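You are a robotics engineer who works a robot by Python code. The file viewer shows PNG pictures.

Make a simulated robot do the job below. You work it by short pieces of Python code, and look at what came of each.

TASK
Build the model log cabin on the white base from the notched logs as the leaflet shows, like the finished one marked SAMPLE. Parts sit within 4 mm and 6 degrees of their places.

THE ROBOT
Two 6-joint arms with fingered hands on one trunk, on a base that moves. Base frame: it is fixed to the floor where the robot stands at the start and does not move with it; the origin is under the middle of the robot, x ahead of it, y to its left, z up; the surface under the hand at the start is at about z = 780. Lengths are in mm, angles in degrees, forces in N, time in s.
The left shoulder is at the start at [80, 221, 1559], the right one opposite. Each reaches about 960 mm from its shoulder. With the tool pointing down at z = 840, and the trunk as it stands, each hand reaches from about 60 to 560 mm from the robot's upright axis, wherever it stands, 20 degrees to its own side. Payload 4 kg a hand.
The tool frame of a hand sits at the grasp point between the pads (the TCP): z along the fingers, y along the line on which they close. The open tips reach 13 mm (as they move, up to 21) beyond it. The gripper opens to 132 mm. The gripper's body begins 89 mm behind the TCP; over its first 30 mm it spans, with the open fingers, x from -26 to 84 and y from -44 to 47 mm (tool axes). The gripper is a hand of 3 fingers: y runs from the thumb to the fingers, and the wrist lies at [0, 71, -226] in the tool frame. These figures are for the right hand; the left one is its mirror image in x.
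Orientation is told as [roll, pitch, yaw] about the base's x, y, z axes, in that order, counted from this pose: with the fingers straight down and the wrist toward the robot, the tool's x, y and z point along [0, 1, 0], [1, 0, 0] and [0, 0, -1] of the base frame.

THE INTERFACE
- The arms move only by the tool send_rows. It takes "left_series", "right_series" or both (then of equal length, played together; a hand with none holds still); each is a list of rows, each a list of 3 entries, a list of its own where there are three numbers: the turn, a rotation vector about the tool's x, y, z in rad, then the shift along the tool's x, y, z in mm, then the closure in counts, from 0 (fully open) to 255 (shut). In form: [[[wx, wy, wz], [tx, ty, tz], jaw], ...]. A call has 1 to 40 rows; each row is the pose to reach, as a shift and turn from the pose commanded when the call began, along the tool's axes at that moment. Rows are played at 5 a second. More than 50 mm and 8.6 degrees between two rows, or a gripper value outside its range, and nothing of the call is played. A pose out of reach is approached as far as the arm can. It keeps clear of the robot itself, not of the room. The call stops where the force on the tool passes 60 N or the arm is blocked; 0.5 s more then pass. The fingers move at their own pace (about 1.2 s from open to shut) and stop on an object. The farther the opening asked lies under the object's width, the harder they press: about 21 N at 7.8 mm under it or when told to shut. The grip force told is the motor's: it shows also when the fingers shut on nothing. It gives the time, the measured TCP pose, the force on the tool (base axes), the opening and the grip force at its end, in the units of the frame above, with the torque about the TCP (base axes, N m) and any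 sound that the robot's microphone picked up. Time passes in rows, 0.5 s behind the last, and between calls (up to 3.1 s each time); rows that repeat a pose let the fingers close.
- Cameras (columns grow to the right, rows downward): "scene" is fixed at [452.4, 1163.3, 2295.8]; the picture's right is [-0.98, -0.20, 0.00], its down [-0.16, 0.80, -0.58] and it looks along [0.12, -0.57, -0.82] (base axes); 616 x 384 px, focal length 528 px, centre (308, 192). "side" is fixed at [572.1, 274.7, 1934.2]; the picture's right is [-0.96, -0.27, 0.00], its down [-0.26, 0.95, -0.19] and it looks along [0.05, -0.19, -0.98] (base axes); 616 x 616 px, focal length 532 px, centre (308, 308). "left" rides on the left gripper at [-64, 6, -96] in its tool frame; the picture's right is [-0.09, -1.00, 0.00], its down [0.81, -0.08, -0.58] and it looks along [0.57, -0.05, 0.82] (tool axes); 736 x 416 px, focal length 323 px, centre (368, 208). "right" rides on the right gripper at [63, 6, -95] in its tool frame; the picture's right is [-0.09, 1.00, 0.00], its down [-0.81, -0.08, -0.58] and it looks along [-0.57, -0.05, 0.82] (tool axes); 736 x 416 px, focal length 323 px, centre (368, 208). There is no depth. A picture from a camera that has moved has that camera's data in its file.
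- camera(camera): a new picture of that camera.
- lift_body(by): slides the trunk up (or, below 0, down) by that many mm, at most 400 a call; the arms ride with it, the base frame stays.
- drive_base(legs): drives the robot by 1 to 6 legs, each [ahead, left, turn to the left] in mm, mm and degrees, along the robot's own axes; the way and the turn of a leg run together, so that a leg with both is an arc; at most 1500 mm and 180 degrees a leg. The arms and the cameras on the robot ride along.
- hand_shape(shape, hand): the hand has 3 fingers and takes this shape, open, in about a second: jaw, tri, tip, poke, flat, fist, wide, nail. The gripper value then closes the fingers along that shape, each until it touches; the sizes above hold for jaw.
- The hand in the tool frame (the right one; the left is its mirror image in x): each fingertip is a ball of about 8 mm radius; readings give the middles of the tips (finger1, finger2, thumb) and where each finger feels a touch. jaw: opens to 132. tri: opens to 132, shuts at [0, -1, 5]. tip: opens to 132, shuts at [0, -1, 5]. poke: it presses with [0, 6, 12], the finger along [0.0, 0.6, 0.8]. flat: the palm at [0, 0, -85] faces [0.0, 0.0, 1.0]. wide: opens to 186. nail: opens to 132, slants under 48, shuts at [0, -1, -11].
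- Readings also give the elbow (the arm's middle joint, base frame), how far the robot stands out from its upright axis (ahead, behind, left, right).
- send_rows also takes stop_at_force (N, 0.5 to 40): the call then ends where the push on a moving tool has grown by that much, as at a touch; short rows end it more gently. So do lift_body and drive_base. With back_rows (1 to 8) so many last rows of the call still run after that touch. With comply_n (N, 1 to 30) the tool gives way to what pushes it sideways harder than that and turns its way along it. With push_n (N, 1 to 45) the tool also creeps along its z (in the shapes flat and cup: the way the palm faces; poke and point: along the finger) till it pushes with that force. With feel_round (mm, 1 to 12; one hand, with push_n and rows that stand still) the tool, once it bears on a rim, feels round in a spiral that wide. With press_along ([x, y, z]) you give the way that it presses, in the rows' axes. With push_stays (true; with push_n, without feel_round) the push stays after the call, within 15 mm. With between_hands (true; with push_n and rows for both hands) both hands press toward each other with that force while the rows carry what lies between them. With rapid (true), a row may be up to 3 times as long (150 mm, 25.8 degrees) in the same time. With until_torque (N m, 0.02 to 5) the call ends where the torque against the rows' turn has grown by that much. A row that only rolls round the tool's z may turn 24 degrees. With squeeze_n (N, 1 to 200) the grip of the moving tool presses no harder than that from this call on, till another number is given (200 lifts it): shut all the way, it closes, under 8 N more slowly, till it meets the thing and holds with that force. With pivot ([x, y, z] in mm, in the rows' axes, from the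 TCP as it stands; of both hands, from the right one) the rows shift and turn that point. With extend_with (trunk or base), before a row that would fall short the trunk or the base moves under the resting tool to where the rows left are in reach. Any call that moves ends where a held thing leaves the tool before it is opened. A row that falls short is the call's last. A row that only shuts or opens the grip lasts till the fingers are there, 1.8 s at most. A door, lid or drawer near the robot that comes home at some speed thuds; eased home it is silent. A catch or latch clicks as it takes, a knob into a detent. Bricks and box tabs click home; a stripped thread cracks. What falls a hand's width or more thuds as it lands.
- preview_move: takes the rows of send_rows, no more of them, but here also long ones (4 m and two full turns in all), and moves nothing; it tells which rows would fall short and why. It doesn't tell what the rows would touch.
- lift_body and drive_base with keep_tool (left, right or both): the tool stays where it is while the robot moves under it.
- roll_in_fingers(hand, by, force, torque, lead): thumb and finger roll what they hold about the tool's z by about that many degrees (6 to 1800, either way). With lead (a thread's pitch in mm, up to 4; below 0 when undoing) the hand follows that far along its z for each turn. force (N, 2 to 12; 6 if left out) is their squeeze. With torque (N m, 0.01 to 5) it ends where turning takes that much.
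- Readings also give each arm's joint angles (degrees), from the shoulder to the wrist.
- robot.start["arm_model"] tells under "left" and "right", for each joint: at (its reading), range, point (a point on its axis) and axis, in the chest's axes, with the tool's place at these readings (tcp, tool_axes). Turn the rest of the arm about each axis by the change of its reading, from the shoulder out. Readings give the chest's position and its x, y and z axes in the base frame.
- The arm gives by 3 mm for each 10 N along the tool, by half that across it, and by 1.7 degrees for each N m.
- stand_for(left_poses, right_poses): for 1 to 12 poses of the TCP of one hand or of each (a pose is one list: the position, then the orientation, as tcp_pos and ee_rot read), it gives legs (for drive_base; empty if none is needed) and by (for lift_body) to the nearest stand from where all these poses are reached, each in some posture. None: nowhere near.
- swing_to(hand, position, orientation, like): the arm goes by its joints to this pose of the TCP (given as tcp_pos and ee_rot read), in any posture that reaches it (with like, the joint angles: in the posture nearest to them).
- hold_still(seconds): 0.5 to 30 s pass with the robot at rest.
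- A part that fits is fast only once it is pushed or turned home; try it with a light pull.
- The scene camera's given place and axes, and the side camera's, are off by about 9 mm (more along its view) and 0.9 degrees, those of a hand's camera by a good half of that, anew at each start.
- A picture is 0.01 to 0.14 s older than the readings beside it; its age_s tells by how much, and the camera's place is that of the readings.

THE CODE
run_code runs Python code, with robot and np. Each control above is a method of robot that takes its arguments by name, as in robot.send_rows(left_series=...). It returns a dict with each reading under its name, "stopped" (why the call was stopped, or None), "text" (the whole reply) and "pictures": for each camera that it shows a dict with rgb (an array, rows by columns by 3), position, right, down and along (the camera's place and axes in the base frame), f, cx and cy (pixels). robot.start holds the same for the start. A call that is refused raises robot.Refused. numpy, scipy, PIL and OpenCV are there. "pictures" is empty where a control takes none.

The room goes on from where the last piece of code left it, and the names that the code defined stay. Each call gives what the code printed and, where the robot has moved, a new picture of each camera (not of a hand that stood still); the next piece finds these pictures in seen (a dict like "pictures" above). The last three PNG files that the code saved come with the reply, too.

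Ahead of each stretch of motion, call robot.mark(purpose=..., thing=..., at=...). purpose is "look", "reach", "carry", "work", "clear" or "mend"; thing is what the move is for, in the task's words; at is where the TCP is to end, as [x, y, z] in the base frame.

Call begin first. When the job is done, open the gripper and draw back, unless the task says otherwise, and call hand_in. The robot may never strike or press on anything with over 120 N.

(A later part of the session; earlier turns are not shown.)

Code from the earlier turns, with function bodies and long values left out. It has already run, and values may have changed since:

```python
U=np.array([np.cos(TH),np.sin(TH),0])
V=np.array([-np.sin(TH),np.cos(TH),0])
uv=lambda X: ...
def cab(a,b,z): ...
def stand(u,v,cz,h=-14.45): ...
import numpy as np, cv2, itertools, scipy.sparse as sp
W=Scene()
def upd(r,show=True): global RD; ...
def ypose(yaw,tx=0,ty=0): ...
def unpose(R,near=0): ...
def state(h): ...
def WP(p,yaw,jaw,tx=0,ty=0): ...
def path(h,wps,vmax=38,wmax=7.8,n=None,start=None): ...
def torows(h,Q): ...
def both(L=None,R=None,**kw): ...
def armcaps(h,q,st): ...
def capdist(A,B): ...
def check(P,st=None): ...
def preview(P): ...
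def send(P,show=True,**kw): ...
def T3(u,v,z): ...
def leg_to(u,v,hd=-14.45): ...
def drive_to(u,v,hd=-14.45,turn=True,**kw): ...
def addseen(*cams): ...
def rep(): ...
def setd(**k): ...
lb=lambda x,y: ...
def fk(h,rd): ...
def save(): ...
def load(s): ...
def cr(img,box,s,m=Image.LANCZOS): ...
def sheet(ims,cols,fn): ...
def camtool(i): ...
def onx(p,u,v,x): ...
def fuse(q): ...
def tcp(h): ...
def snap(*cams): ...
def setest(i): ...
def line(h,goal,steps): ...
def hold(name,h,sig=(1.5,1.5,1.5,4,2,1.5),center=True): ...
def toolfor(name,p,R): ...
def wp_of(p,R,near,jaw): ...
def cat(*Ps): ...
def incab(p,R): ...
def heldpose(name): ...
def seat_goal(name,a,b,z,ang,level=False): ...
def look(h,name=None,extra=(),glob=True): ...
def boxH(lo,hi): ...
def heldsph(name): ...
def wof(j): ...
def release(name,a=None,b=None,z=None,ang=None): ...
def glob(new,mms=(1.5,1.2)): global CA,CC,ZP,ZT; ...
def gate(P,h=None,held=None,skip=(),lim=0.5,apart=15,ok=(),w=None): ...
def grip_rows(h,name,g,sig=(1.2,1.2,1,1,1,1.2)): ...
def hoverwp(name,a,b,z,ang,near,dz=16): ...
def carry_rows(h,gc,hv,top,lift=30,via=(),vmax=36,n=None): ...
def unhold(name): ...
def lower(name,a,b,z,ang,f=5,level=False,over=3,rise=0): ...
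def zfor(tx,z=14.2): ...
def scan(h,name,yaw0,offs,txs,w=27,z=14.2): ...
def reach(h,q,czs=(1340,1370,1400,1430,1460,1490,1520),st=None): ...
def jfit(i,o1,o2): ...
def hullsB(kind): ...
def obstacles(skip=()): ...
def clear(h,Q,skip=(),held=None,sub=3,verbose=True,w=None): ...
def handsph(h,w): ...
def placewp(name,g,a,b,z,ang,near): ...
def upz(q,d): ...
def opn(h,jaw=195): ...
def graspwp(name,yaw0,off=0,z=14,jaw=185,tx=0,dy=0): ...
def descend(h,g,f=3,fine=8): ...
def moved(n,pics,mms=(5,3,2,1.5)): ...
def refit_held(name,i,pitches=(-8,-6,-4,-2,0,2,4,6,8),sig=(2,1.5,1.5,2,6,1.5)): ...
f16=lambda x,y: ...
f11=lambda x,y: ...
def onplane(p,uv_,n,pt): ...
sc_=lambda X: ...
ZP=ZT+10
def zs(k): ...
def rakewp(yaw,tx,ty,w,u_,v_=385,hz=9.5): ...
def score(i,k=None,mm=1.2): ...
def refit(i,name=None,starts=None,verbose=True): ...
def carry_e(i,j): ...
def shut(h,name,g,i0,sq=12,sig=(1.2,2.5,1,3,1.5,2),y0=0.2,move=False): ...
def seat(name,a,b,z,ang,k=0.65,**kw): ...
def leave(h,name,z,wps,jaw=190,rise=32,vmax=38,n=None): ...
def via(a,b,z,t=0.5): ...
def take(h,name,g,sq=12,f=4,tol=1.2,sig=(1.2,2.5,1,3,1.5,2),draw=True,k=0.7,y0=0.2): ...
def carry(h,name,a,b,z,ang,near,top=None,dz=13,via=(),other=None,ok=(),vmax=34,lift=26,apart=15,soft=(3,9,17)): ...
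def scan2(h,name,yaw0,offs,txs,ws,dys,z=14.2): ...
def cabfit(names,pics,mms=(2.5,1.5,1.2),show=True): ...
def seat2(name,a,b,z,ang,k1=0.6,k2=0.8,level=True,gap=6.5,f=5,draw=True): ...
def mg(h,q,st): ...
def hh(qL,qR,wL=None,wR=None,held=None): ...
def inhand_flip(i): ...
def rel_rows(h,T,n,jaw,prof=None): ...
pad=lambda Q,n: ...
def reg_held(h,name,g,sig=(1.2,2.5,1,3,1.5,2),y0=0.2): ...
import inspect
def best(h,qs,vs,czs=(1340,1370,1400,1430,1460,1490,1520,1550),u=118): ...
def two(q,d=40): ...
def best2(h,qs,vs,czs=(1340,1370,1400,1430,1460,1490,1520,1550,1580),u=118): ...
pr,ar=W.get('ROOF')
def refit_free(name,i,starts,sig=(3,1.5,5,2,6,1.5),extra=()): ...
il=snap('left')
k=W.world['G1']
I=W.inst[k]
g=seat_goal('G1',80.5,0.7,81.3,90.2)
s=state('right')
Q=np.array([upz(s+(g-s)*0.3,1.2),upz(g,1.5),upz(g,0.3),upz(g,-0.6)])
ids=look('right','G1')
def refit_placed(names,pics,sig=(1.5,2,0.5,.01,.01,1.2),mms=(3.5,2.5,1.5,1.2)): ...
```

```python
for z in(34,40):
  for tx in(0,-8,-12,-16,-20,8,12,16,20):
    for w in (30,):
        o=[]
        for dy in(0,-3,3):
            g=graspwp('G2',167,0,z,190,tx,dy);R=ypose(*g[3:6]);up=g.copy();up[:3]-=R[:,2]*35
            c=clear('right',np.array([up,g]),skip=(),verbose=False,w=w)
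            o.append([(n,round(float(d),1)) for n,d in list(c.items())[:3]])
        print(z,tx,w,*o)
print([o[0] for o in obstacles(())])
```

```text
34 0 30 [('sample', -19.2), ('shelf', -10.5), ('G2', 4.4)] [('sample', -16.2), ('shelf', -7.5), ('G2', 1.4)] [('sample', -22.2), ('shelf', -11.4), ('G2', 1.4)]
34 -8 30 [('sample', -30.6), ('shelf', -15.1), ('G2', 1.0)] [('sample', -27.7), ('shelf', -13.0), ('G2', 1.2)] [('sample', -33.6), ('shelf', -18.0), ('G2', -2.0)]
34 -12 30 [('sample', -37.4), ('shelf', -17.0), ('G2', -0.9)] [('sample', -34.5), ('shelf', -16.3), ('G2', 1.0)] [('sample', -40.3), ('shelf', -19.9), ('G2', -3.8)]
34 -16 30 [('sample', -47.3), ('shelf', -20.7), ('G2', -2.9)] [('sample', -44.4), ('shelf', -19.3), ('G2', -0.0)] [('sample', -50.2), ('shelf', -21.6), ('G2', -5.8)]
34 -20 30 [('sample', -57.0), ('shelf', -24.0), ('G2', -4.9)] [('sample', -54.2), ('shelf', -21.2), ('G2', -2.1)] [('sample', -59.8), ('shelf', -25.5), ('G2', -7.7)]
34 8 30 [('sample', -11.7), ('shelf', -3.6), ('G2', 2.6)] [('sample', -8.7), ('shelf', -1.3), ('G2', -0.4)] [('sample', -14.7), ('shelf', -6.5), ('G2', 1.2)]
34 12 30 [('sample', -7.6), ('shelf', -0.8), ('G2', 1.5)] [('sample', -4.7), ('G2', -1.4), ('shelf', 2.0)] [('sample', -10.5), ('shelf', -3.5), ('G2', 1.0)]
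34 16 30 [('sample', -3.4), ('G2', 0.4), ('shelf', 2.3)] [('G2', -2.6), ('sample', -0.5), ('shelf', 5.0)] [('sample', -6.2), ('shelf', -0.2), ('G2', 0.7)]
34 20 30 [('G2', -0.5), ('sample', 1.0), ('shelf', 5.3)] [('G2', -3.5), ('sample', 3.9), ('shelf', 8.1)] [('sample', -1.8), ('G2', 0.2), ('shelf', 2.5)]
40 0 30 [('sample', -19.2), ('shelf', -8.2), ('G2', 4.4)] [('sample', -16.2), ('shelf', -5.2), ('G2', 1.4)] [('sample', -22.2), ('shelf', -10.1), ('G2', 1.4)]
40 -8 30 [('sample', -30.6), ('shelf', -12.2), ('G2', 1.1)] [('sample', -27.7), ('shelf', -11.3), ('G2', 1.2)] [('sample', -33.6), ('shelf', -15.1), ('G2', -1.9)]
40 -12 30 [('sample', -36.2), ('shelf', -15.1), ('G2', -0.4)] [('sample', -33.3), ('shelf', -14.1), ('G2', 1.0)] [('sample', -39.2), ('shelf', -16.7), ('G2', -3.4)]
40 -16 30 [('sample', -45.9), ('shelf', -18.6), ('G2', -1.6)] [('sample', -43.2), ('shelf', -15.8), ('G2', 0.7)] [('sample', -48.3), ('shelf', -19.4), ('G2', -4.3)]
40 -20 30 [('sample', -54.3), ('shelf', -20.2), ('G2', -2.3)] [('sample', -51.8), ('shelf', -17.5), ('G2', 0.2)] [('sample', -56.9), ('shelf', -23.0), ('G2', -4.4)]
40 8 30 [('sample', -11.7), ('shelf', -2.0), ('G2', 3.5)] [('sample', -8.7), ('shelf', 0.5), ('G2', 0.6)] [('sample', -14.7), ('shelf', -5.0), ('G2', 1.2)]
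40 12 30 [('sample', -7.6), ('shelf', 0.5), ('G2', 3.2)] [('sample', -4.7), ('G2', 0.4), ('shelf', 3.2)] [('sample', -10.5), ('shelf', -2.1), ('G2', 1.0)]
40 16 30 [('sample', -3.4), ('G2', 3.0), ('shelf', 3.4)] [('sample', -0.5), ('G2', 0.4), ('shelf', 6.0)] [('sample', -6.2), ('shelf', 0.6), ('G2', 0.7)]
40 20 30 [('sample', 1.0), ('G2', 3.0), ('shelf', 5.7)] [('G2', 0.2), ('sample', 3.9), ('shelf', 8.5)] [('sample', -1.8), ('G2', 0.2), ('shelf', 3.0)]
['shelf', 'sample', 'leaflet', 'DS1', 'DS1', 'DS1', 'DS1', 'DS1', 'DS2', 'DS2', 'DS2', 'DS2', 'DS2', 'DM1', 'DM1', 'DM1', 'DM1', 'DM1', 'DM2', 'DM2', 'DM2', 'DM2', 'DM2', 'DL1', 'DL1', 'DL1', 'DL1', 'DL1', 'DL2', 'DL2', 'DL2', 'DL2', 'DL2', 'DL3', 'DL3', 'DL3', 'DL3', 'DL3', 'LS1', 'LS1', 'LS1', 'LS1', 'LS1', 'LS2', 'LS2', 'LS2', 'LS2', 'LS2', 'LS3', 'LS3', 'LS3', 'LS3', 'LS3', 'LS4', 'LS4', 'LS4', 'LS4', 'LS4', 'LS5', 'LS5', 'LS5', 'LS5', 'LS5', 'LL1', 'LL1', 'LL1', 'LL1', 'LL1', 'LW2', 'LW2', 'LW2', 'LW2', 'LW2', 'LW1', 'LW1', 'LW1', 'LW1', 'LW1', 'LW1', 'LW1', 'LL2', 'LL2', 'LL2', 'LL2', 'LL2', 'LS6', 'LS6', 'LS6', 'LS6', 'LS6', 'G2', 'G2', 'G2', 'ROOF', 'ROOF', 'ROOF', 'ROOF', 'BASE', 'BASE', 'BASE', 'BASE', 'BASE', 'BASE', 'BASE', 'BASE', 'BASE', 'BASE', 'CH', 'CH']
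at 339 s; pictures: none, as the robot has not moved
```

```python
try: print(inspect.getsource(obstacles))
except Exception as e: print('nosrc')
for o in obstacles(())[:3]:
    n,H,c,rad=o;print(n,np.round(uv(c),1),round(rad));
    for h_ in H: print('   ',np.round([h_[:3]@U,h_[:3]@V,h_[2],h_[3]],2))
print(handsph('right',30).round(1))
from PIL import Image
a=Image.fromarray(seen['side']['rgb']).crop((130,0,350,190)).resize((1100,950),Image.BICUBIC);a.save('a.png')
b=Image.fromarray(seen['scene']['rgb']).crop((200,10,340,130)).resize((1120,960),Image.BICUBIC);b.save('b.png')
```

```text
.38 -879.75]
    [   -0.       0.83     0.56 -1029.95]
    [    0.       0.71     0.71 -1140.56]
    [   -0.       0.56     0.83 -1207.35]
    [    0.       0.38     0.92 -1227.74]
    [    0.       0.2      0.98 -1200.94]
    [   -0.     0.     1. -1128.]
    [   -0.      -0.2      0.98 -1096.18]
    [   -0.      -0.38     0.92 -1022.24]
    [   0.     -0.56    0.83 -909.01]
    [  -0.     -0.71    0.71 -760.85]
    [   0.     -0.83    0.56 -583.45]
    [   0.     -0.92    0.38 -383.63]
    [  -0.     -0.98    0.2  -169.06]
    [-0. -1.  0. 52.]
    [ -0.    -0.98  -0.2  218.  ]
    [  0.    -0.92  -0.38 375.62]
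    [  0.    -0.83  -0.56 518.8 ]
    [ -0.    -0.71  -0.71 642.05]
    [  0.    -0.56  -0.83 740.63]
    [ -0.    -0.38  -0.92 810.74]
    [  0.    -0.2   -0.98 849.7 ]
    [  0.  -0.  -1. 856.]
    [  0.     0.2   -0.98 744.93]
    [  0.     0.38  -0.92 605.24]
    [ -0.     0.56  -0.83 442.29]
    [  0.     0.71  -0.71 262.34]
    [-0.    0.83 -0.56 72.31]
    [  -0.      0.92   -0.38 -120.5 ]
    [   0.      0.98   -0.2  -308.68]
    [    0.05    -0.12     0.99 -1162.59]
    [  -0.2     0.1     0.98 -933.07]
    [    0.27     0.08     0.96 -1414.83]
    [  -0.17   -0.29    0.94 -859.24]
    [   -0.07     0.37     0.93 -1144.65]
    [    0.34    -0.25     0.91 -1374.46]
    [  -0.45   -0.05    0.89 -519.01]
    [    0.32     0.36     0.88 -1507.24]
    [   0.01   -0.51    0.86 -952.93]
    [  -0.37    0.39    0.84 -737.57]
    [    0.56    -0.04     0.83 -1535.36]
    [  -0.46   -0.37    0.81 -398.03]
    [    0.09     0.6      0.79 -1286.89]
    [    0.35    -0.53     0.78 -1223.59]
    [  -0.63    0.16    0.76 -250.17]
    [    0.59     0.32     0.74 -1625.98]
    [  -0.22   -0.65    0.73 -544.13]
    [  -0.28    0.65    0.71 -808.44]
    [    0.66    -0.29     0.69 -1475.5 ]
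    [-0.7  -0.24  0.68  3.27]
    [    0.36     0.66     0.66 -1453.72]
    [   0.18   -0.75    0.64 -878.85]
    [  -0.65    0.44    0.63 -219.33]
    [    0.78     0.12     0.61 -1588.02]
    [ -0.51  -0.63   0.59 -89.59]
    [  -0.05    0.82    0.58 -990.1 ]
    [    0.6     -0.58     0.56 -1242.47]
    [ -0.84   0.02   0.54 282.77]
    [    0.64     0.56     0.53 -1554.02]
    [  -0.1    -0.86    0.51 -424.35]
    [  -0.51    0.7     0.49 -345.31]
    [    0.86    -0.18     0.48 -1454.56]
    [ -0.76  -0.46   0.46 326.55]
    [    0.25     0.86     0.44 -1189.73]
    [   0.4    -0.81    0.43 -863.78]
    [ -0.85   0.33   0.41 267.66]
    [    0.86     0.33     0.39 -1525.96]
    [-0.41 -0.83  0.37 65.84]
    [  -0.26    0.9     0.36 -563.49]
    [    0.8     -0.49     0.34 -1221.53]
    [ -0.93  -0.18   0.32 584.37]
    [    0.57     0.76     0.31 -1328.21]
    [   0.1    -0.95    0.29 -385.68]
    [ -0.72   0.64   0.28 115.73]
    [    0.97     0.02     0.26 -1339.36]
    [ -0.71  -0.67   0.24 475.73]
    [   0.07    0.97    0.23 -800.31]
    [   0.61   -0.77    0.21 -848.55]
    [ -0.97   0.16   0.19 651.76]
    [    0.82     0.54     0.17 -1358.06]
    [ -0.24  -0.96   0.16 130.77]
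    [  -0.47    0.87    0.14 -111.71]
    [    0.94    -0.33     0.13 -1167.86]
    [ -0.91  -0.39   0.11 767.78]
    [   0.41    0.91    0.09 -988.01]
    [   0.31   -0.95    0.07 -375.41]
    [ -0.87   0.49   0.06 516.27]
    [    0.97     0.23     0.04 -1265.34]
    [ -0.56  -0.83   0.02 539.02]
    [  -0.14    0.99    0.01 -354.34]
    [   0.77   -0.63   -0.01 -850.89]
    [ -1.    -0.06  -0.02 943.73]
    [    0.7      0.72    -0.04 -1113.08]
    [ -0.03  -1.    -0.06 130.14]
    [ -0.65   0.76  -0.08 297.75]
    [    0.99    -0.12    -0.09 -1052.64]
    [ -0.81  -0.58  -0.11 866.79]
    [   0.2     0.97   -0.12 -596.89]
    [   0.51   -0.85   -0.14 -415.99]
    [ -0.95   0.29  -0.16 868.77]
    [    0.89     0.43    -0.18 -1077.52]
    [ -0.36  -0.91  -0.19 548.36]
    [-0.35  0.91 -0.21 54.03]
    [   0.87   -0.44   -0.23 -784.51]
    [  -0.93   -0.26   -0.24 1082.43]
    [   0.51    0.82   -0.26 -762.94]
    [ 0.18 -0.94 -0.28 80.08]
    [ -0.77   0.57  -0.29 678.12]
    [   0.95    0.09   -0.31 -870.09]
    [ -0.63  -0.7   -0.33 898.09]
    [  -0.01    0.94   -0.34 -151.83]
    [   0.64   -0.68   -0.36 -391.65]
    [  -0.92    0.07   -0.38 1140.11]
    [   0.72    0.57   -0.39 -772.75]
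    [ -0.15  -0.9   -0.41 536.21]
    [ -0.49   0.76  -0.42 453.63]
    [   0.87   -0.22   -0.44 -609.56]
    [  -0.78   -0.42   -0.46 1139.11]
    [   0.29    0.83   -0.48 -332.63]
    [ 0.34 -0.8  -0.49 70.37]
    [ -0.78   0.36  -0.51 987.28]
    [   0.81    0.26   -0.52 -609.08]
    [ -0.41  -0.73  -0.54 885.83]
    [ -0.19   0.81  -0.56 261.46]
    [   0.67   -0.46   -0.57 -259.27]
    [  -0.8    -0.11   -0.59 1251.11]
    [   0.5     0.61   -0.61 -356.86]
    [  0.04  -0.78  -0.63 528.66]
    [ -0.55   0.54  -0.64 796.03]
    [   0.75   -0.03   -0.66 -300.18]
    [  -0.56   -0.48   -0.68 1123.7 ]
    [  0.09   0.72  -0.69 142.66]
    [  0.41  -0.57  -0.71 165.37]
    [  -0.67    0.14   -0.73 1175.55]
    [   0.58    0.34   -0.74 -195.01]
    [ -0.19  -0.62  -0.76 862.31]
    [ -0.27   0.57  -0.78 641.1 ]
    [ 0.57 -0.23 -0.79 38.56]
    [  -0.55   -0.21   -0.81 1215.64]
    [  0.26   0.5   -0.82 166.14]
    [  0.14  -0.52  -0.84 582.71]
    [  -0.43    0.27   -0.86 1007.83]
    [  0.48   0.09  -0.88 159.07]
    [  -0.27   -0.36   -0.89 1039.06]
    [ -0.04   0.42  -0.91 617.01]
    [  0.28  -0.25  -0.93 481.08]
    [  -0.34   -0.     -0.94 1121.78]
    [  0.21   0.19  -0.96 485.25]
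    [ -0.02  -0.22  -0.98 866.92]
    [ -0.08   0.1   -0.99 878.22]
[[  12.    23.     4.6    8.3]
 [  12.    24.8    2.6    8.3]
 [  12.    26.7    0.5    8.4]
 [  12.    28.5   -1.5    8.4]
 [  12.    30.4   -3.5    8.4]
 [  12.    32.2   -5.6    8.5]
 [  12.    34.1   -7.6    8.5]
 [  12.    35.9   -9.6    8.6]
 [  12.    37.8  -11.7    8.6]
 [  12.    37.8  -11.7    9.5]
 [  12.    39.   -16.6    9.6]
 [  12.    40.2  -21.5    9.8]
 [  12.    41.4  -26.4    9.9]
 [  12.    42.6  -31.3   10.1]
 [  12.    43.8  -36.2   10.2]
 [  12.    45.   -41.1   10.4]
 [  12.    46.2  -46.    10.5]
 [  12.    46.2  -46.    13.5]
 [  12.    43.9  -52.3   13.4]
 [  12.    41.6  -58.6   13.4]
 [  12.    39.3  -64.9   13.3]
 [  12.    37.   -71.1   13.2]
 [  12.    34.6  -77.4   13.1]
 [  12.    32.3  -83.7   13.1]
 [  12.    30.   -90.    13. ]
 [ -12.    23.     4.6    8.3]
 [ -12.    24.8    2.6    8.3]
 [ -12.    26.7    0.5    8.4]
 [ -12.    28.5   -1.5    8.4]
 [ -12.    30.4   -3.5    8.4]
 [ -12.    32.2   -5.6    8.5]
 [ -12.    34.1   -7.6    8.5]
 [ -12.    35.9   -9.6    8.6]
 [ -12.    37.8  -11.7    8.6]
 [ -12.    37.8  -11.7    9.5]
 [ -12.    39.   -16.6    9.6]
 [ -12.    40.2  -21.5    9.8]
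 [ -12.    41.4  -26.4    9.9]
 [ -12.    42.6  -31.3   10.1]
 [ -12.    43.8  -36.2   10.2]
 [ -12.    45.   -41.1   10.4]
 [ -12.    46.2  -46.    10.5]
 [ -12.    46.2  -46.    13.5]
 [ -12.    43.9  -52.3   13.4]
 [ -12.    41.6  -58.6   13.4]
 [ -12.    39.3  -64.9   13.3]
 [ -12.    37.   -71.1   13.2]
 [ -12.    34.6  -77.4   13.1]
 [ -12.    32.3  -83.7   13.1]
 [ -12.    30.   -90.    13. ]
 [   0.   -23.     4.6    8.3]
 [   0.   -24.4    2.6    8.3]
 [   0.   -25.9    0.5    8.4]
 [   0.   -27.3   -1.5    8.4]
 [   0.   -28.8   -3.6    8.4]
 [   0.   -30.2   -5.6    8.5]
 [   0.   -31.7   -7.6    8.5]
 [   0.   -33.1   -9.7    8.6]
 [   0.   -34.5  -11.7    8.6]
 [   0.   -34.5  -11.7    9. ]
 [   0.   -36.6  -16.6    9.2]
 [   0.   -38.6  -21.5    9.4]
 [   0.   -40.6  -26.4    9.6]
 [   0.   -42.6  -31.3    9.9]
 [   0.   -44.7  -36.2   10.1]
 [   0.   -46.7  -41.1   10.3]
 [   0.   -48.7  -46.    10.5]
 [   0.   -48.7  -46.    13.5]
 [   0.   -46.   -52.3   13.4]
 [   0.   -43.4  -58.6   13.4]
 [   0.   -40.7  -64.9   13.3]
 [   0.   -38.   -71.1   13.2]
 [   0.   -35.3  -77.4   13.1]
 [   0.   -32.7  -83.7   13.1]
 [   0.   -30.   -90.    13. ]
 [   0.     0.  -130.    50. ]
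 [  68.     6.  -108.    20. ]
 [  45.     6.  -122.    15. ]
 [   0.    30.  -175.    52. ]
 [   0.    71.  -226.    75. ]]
at 339 s; pictures: a.png, b.png
```

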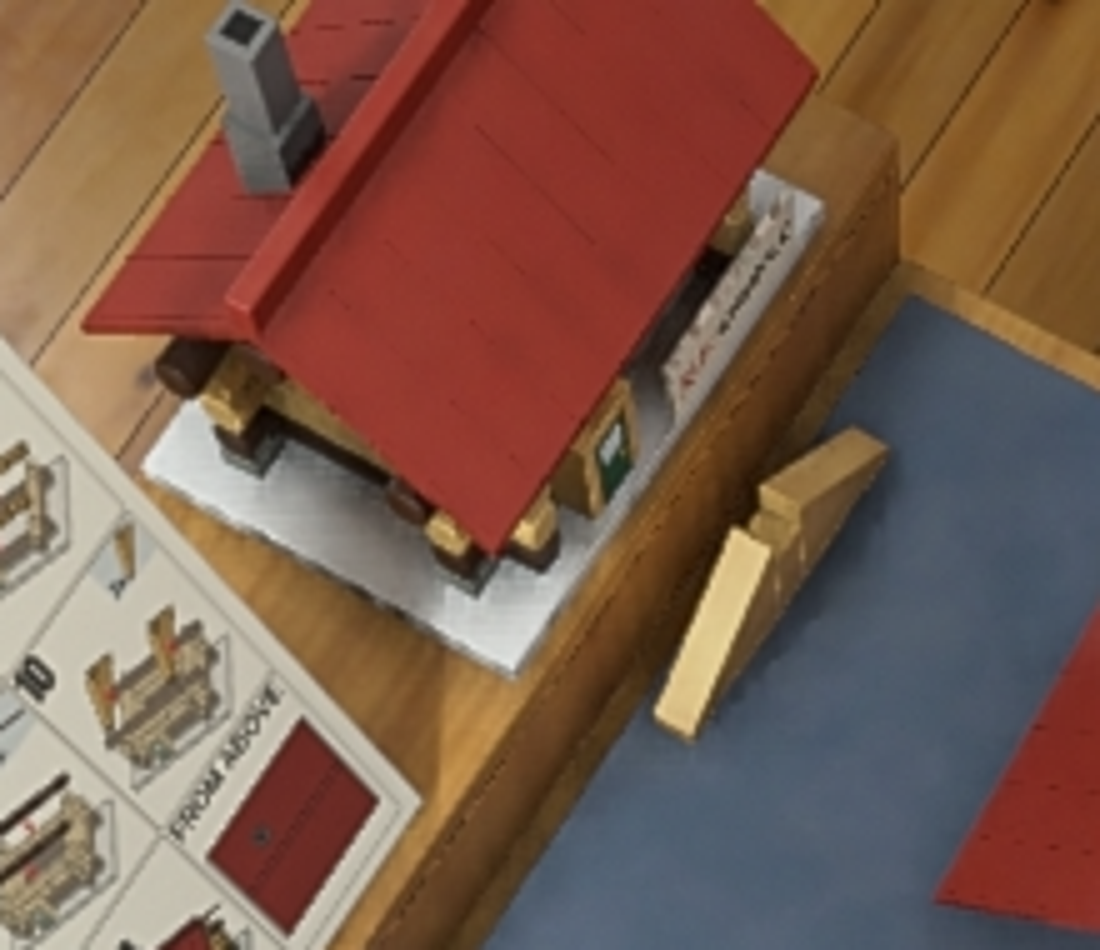

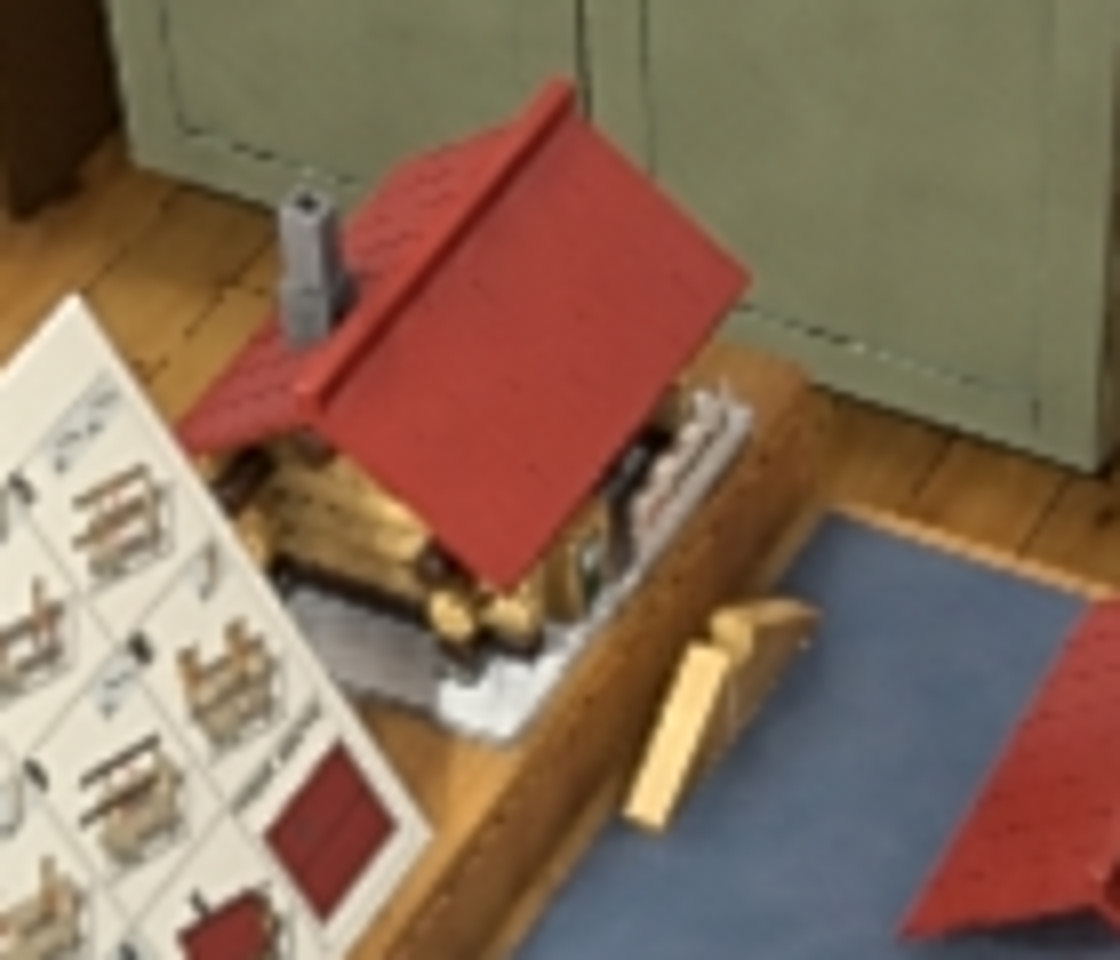

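```python
for o in obstacles(())[:2]:
    n,H,c,rad=o;print(n,[ (lab,round(float(-H[np.argmax(H[:,:3]@d),3]),1),round(float((H[:,:3]@d).max()),3)) for lab,d in(('-u',-U),('+v',V),('-v',-V),('z',np.array([0,0,1.])))])
print(list(W.world.keys()))
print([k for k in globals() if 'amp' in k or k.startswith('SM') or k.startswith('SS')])
for z in(32,37):
  for tx in(14,18,22,26):
        o=[]
        for dy in(0,-2):
            g=graspwp('G2',167,0,z,190,tx,dy);up=upz(g,45)
            c=clear('right',np.array([up,g]),skip=(),verbose=False,w=30)
            o.append([(n,round(float(d),1)) for n,d in list(c.items())[:3]])
        print(z,tx,*o)
g=graspwp('G2',167,0,34,190,22,0)
for v in(-120,-60,0,60,120):print(v,end=' ');reach('right',g,czs=(1370,1400,1430,1460,1480,1510),st=stand(118,v,0))
```

```text
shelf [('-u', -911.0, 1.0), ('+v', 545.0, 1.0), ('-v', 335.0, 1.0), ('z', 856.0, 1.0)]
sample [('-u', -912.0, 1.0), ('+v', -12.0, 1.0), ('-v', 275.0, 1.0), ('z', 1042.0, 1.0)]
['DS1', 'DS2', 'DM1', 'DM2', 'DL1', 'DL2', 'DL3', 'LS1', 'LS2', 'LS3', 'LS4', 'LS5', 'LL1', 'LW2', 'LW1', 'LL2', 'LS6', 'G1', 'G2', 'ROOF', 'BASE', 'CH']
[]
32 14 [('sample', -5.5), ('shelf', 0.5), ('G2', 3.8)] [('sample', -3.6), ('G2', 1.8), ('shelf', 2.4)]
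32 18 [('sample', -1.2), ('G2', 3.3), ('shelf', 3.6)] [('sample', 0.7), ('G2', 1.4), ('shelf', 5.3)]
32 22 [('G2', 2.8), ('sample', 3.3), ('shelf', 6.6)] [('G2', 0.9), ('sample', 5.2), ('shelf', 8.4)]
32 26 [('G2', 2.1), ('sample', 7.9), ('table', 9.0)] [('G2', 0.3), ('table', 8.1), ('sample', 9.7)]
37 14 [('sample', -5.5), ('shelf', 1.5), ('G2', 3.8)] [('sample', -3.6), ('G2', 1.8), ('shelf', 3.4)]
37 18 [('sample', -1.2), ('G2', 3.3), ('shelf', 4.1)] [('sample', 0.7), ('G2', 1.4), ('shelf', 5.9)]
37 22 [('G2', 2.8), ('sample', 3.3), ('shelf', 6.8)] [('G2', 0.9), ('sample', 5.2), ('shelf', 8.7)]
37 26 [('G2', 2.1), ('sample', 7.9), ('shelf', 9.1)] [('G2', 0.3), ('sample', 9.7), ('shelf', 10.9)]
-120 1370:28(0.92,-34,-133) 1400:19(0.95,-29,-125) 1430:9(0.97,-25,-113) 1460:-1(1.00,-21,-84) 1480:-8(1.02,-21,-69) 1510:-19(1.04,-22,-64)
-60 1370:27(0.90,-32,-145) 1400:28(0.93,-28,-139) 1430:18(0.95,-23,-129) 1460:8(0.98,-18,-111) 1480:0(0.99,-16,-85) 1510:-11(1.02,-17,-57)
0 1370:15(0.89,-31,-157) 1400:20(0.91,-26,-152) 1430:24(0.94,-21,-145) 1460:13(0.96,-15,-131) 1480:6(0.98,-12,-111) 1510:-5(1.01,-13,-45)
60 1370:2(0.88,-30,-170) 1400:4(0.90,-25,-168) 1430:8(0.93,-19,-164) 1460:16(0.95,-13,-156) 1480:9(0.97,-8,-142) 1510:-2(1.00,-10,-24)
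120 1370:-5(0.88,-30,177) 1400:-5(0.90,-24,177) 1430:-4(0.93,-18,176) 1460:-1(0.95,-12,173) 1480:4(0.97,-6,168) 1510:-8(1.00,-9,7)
at 339 s; pictures: none, as the robot has not moved
```

```python
vs3=(-40,-20,0,20,40,60,80,100);cz3=(1280,1310,1340,1370,1400,1430,1460,1490,1520,1550,1580)
g=graspwp('G2',167,0,34,190,21,0)
print('G2',best2('right',[g,upz(g,50),upz(g,110)],vs3,cz3))
for tx in(21,10,0):
    q=WP(cab(-80,0,ZP+82+34),166.6,255,tx,0);print('near',tx,best2('right',[q,upz(q,35)],vs3,cz3))
for off in(0,30,-30):
    q=graspwp('DL3',-193,off,15,190);print('DL3',off,best2('left',[q,upz(q,40)],vs3,cz3))
for ty in(0,):
    q=WP(pr+[0,0,78],167,175);print('roof',best2('right',[q,upz(q,60),upz(q,150)],vs3,cz3))
for v in(20,40,60):
    print(v);reach('right',g,czs=cz3[:8],st=stand(118,v,0));reach('right',WP(cab(-80,0,ZP+82+34),166.6,255,21,0),czs=cz3[:8],st=stand(118,v,0))
```

```text
G2 -40:16@1430[-136] -20:13@1430[-142] 0:12@1460[-135] 20:9@1460[-142] 40:5@1460[-150] 60:3@1490[-130] 80:-2@1490[-147] 100:-6@1490[-171]
near 21 -40:-18@1280[-94] -20:-8@1280[-94] 0:2@1280[-101] 20:12@1280[-108] 40:22@1280[-112] 60:32@1280[-116] 80:35@1310[-115] 100:37@1340[-114]
near 10 -40:-23@1280[-102] -20:-13@1280[-102] 0:-3@1280[-102] 20:7@1280[-112] 40:17@1280[-116] 60:26@1280[-120] 80:32@1310[-120] 100:33@1340[-119]
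near 0 -40:-30@1280[-108] -20:-20@1280[-109] 0:-11@1280[-109] 20:-1@1280[-112] 40:9@1280[-118] 60:18@1280[-122] 80:26@1280[-125] 100:29@1340[-123]
DL3 0 -40:4@1580[165] -20:9@1580[159] 0:13@1580[153] 20:15@1550[153] 40:19@1550[148] 60:23@1550[144] 80:24@1520[144] 100:27@1520[140]
DL3 30 -40:-4@1580[174] -20:1@1580[168] 0:6@1580[162] 20:11@1580[156] 40:16@1580[150] 60:17@1550[150] 80:21@1550[146] 100:24@1550[141]
DL3 -30 -40:11@1580[156] -20:15@1580[150] 0:17@1550[150] 20:21@1550[146] 40:23@1550[141] 60:25@1520[142] 80:29@1520[139] 100:29@1490[139]
roof -40:6@1580[-160] -20:3@1580[-164] 0:-1@1580[-169] 20:-4@1580[-174] 40:-7@1580[-179] 60:-5@1580[176] 80:-2@1580[171] 100:2@1580[166]
20
1280:5(0.82,-46,-167) 1310:6(0.84,-41,-166) 1340:8(0.86,-37,-164) 1370:10(0.88,-32,-162) 1400:14(0.91,-27,-158) 1430:19(0.93,-21,-153) 1460:14(0.96,-15,-142) 1490:3(0.99,-9,-106)
1280:12(0.97,-74,-108) 1310:7(0.98,-72,-103) 1340:2(0.99,-68,-97) 1370:-4(1.00,-63,-87) 1400:-10(1.02,-63,-85) 1430:-17(1.04,-62,-83) 1460:-25(1.06,-61,-80) 1490:-33(1.08,-60,-78)
40
1280:2(0.82,-46,-170) 1310:3(0.84,-41,-169) 1340:4(0.86,-36,-168) 1370:6(0.88,-31,-166) 1400:9(0.90,-26,-163) 1430:13(0.93,-20,-159) 1460:15(0.96,-14,-150) 1490:4(0.98,-7,-117)
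1280:22(0.94,-76,-112) 1310:17(0.95,-74,-108) 1340:12(0.97,-71,-104) 1370:6(0.98,-68,-98) 1400:-1(1.00,-64,-89) 1430:-8(1.01,-61,-82) 1460:-16(1.03,-60,-80) 1490:-24(1.05,-59,-78)
60
1280:-1(0.81,-46,-173) 1310:-0(0.83,-41,-172) 1340:1(0.86,-36,-171) 1370:2(0.88,-31,-170) 1400:4(0.90,-26,-168) 1430:7(0.93,-20,-165) 1460:14(0.96,-14,-158) 1490:5(0.98,-6,-130)
1280:32(0.92,-78,-116) 1310:27(0.93,-76,-112) 1340:21(0.94,-73,-108) 1370:15(0.96,-70,-103) 1400:9(0.97,-67,-98) 1430:1(0.99,-63,-89) 1460:-7(1.01,-59,-80) 1490:-15(1.03,-59,-77)
at 339 s; pictures: none, as the robot has not moved
```

```python
def table(h,qs,vs,czs,u=118):
    print('     ',*[f'{c:6d}' for c in czs])
    for v in vs:print(f'{v:5d}',*[f"{min(mg(h,q,stand(u,v,c))[0] for q in qs):6.0f}" for c in czs])
cz4=(1370,1400,1430,1460,1490,1520,1550,1580);vs4=(-240,-200,-160,-120,-80,-40,0,60,120,180)
pc,ac=W.get('CH');print(W.inst[W.world['CH']]['kind'])
q=WP(pc+[0,0,15],ac-270,190);print('chimney left');table('left',[q,upz(q,40)],vs4,cz4)
q=WP(cab(0,0,ZP+124+15),-103.4,255);print('ridge left');table('left',[q,upz(q,30)],vs4,cz4)
q=WP(pr+[0,0,78],167,175);print('roof right');table('right',[q,upz(q,60)],vs4,cz4)
q=graspwp('DL3',-193,0,15,190);print('DL3 left');table('left',[q,upz(q,40)],vs4+(240,),cz4)
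q=WP(cab(-80,0,ZP+82+34),166.6,255,10,0);print('near gable right');table('right',[q,upz(q,40)],(120,150,180,210,240),cz4)
```

```text
C
chimney left
        1370   1400   1430   1460   1490   1520   1550   1580
 -240      3     -5    -14    -23    -33    -43    -53    -64
 -200      6     -2    -11    -20    -30    -40    -50    -61
 -160      8     -1     -9    -19    -28    -38    -49    -60
 -120      8     -0     -9    -18    -28    -38    -48    -59
  -80      7     -1    -10    -19    -29    -39    -49    -60
  -40      5     -3    -12    -21    -30    -40    -51    -62
    0      2     -6    -15    -24    -33    -43    -54    -64
   60     -5    -13    -21    -30    -40    -50    -60    -70
  120    -15    -22    -31    -39    -49    -58    -68    -79
  180    -27    -34    -42    -51    -60    -69    -79    -89
ridge left
        1370   1400   1430   1460   1490   1520   1550   1580
 -240     30     34     31     24     17      9      0     -9
 -200     26     30     33     36     29     20     11      2
 -160     22     26     29     33     37     31     22     12
 -120     19     22     26     30     33     37     31     21
  -80     15     19     22     26     30     34     38     29
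  -40     12     16     19     23     26     30     34     36
    0      9     12     16     19     23     27     31     35
   60      4      8     11     15     18     22     26     30
  120     -0      3      6     10     13     17     21     25
  180     -4     -1      2      5      9     13     16     20
roof right
        1370   1400   1430   1460   1490   1520   1550   1580
 -240     24     26     28     30     32     34     36     24
 -200     20     22     24     26     28     30     32     34
 -160     16     18     19     21     23     25     27     29
 -120     12     13     15     16     18     19     21     23
  -80      8      9     10     11     12     13     15     16
  -40      3      3      4      5      6      7      8      9
    0     -2     -2     -1     -1     -1     -0      0      1
   60     -6     -6     -6     -5     -5     -5     -5     -5
  120      2      3      3      4      5      6      7      8
  180      9     10     12     13     14     16     17     19
DL3 left
        1370   1400   1430   1460   1490   1520   1550   1580
 -240     12     13     15     16     18     20     18      5
 -200      7      8      9     10     12     14     16     10
 -160      2      3      3      4      5      6      8     10
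 -120     -3     -3     -3     -3     -2     -2     -1      0
  -80     -7     -7     -7     -7     -7     -6     -6     -6
  -40     -1     -1     -0      0      1      2      3      4
    0      4      5      6      7      8      9     11     13
   60     12     13     15     16     18     20     23     11
  120     20     21     23     25     27     29     17      4
  180     26     28     31     33     30     18      6     -6
  240     33     35     38     27     17      5     -6    -18
near gable right
        1370   1400   1430   1460   1490   1520   1550   1580
  120     34     33     26     18     10      1     -8    -18
  150     33     36     39     31     22     13      3     -7
  180     31     35     38     42     34     25     15      5
  210     31     34     37     41     44     36     26     15
  240     30     33     37     41     44     47     37     26
at 339 s; pictures: none, as the robot has not moved
```

```python
g=graspwp('G2',167,0,34,190,21,0);print(g.round(1),uv(g[:3]).round(1))
pre=WP(T3(800,262,990),g[3],190,18,0);reach('right',pre)
s=state('right');m=via(upz(s,45),pre,995,0.45);m[6]=190
QR=leave('right','G1',81.8,[m,pre],jaw=190,rise=40);print(QR.round(1))
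P={'right':QR};gate(P,ok=('G1',))
robot.mark(purpose='clear',thing='gable (far end)',at=[float(x) for x in pre[:3]])
r=send(P)
ids=look('right',None,extra=('side','scene'));refit_placed(['G1'],ids[:2],sig=(1,1.5,0.7,.01,.01,0.6),mms=(2.5,1.5,1.2));W.draw(ids[0],None,2,'a.png')
```

```text
[ 806.8 -344.9  822.8  163.9   21.     0.   190. ] [ 867.3 -132.7  822.8]
1340:8(0.71,-71,-164) 1370:10(0.72,-66,-162) 1400:11(0.74,-62,-161) 1430:13(0.76,-58,-159) 1460:15(0.77,-54,-157) 1490:17(0.80,-49,-155) 1520:19(0.82,-45,-153)
[[833.9 227.2 930.3 167.   -1.6  -0.  190. ]
 [833.9 227.2 948.6 167.   -1.6  -0.  190. ]
 [834.3 217.1 980.7 166.8  -0.5  -0.  190. ]
 [835.5 182.1 991.4 166.2   3.5  -0.  190. ]
 [836.8 145.7 995.  165.5   7.6  -0.  190. ]
 [838.1 108.9 994.6 164.9  11.8  -0.  190. ]
 [839.4  72.3 992.3 164.2  15.9  -0.  190. ]
 [840.1  54.1 990.  163.9  18.    0.  190. ]]
rows 8 arms apart 203 {'right': (np.float64(15.8), 7, 7, [18.0, 17.0, 88.0, -21.0, -51.0, -156.0])}
clear [('G1', 5.4, 0.0)]
t 342.3 stopped: None chest [204.7, 299.8, 1478.3] base [202.7, 296.7, -14.8]
  left [767.0, 618.6, 1028.9] [0.2, -0.3, -120.0] F [-0.4, -0.1, -0.3] w 31.9 gf 0.0 j [24.1, 7.4, 0.0, 113.6, -29.5, -92.6, -138.2]
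  right [841.0, 53.9, 988.2] [-0.1, 18.4, 164.1] F [0.6, 0.0, 1.0] w 34.1 gf 0.0 j [-17.8, 16.3, 0.0, 88.5, -21.1, -49.8, -155.7]
  * ["right joints allow a turn about the tool's z of: [130.0, -10.0]"]
pic [175, 176, 177] e [-0.05 -0.69  0.75  0.06  0.09 -0.05]
G1 [79.63 -0.96 82.07 89.95 -0.   -0.  ]
at 342 s; pictures: scene, right, side, a.png
```

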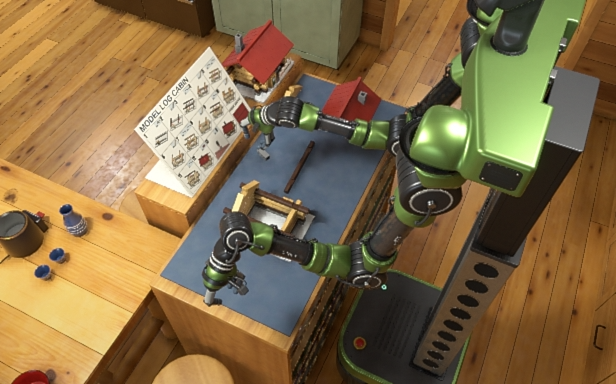

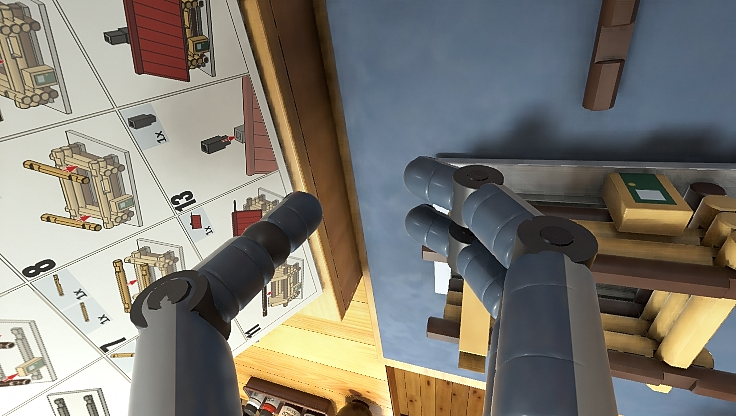

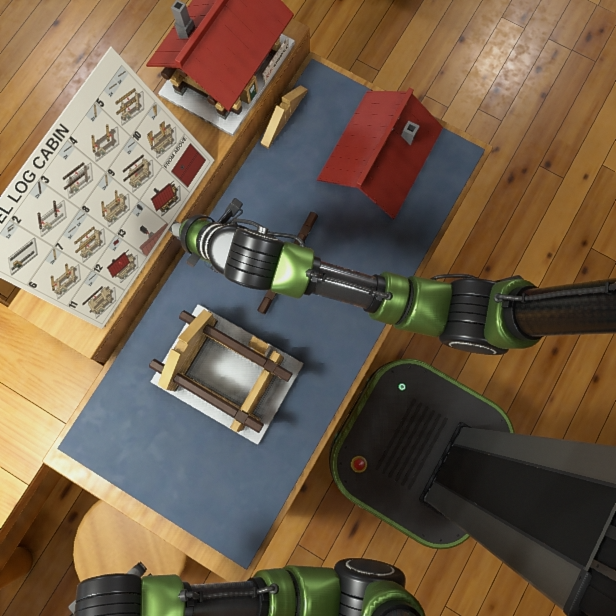

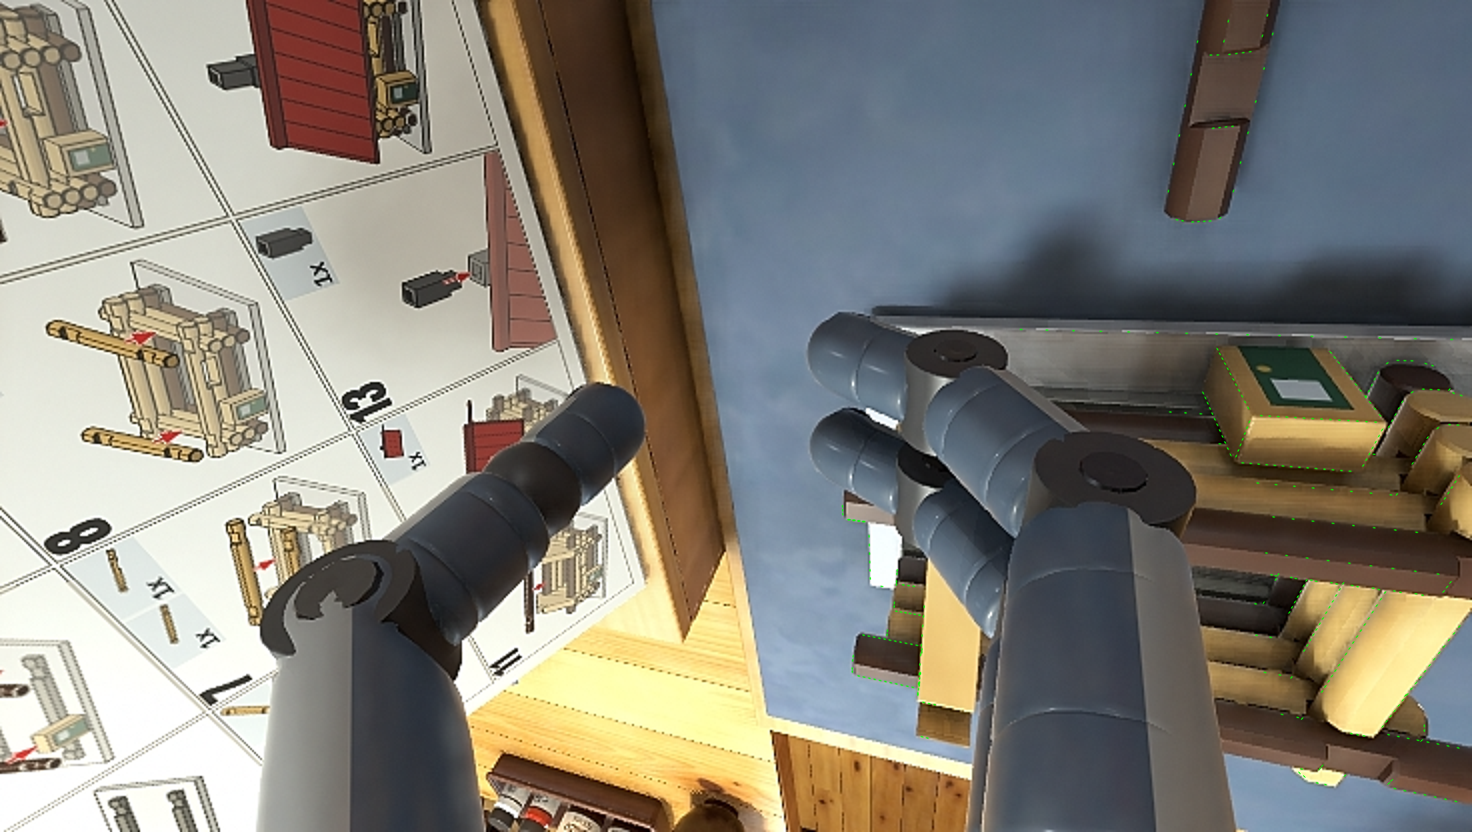

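```python
robot.mark(purpose='reach',thing='gable (second)',at=[float(x) for x in g[:3]])
r=drive_to(118,-55);print(r['stopped'])
r=upd(robot.lift_body(by=-90.0));print(r['stopped'],r['chest position'],r['left_tcp_pos'],r['right_tcp_pos'])
ids=look('right',None,extra=('side',));W.draw(ids[0],None,2,'a.png');print(uv(state('right')[:3]),uv(state('left')[:3]))
```

```text
t 345.0 stopped: None chest [106.4, -86.3, 1479.5] base [103.5, -89.4, -14.2]
  left [666.7, 233.6, 1026.1] [0.3, -0.1, -119.7] F [-0.6, -0.8, -0.1] w 31.9 gf 0.0 j [24.0, 7.2, 0.0, 113.7, -29.7, -92.3, -138.0]
  right [742.0, -329.3, 988.1] [0.2, 18.3, 164.5] F [0.1, -0.1, -0.3] w 34.1 gf 0.0 j [-17.8, 16.4, 0.0, 88.6, -21.1, -49.9, -155.7]
stand [ 119.6  -57.  1479.5] -14.5
None
t 346.8 stopped: None chest [105.3, -88.2, 1389.8] base [103.4, -89.7, -14.2]
  left [665.8, 232.1, 937.8] [0.3, 0.0, -119.7] F [-0.1, 0.0, -0.8] w 31.9 gf 0.0 j [24.1, 7.2, 0.0, 113.6, -29.7, -92.2, -138.0]
  right [742.2, -331.7, 899.2] [0.0, 18.3, 164.4] F [0.3, 0.6, -0.5] w 34.1 gf 0.1 j [-17.9, 16.4, 0.0, 88.5, -21.2, -49.8, -155.7]
None [105.3, -88.2, 1389.8] [665.8, 232.1, 937.8] [742.2, -331.7, 899.2]
pic [178, 179] e [ 0.01  0.36 -0.17 -0.01 -0.08  0.04]
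[ 800.3 -135.6  899.3] [586.8 390.9 937.8]
at 347 s; pictures: scene, right, left, side, a.png
```

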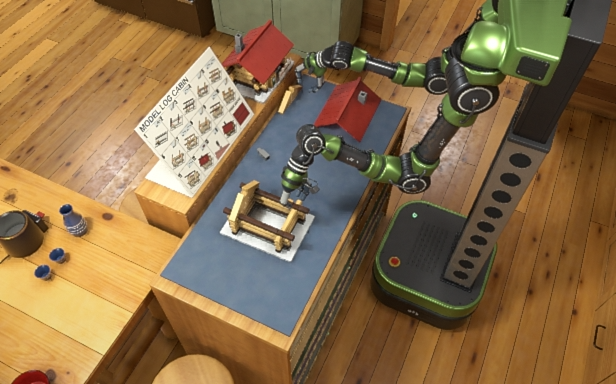

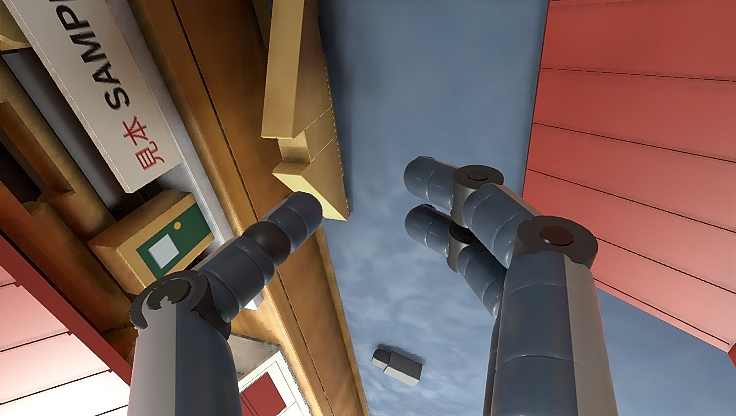

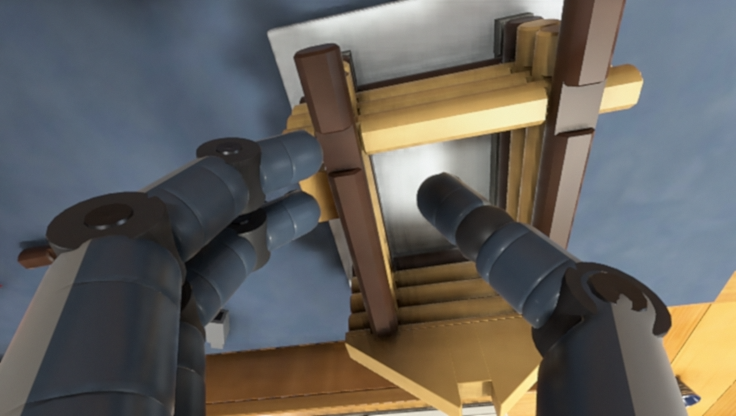

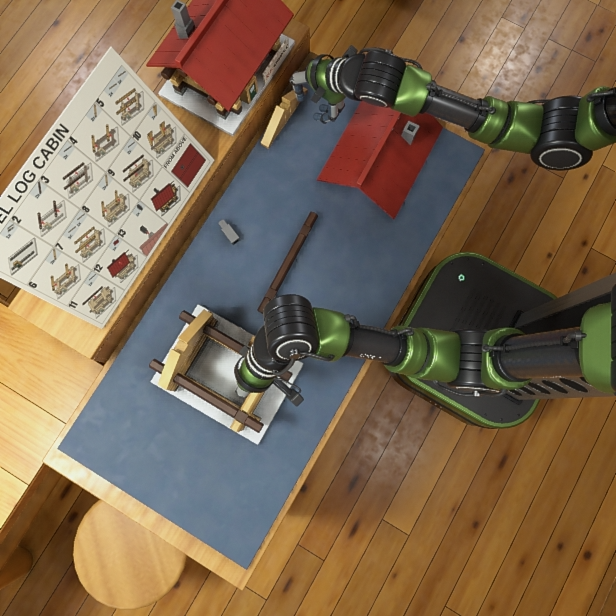

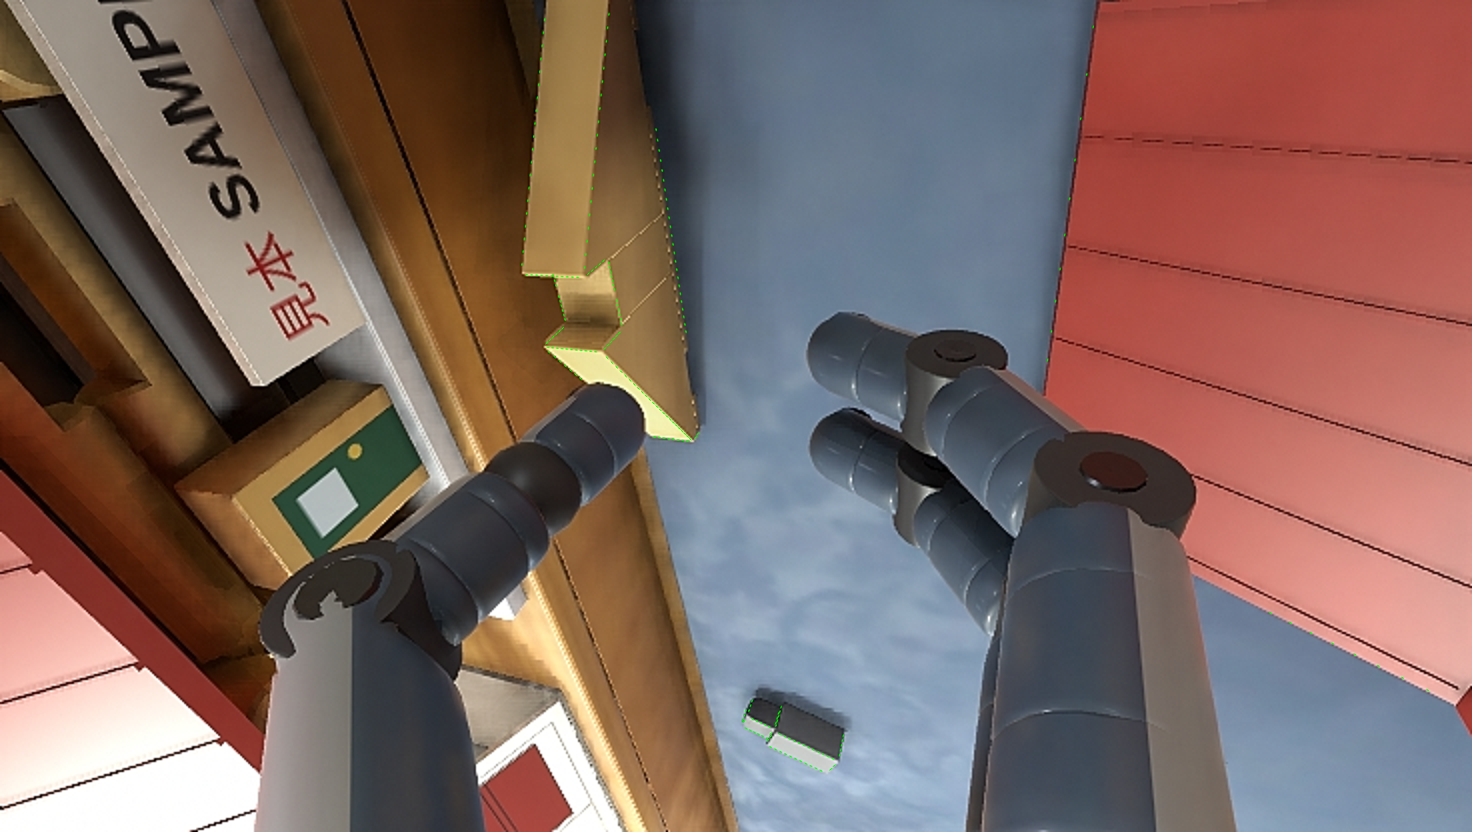

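```python
p0,a0=W.get('G2');W.fit([178],mms=(2,1.5,1.2),cams=False,dims=False,free=[W.world['G2']]);setest(178);p1,a1=W.get('G2');print((p1-p0).round(2),round(a1-a0,2),W.pics[178]['e'].round(2))
il=snap('left');W.fit(il,mms=(3,2,1.5,1.2),cams=False,dims=False,free=[]);print(il,W.pics[il[0]]['e'].round(2))
refit_placed(['G1','DL1','DL2'],il+[179],sig=(1,1.5,0.7,.01,.01,0.6),mms=(2.5,1.5,1.2));W.draw(il[0],None,2,'b.png')
print([m for m in dir(W) if not m.startswith('_')])
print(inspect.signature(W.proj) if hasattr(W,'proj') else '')
```

```text
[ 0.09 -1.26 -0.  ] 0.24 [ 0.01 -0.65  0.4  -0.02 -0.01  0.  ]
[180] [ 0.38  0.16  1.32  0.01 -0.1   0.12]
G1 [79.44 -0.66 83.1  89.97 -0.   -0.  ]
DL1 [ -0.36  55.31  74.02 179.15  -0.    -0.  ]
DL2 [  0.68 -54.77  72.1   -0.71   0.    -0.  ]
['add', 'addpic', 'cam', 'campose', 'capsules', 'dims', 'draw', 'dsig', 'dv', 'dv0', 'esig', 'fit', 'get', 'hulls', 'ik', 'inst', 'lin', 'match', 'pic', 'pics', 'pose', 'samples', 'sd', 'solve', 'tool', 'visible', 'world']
at 347 s; pictures: b.png
```

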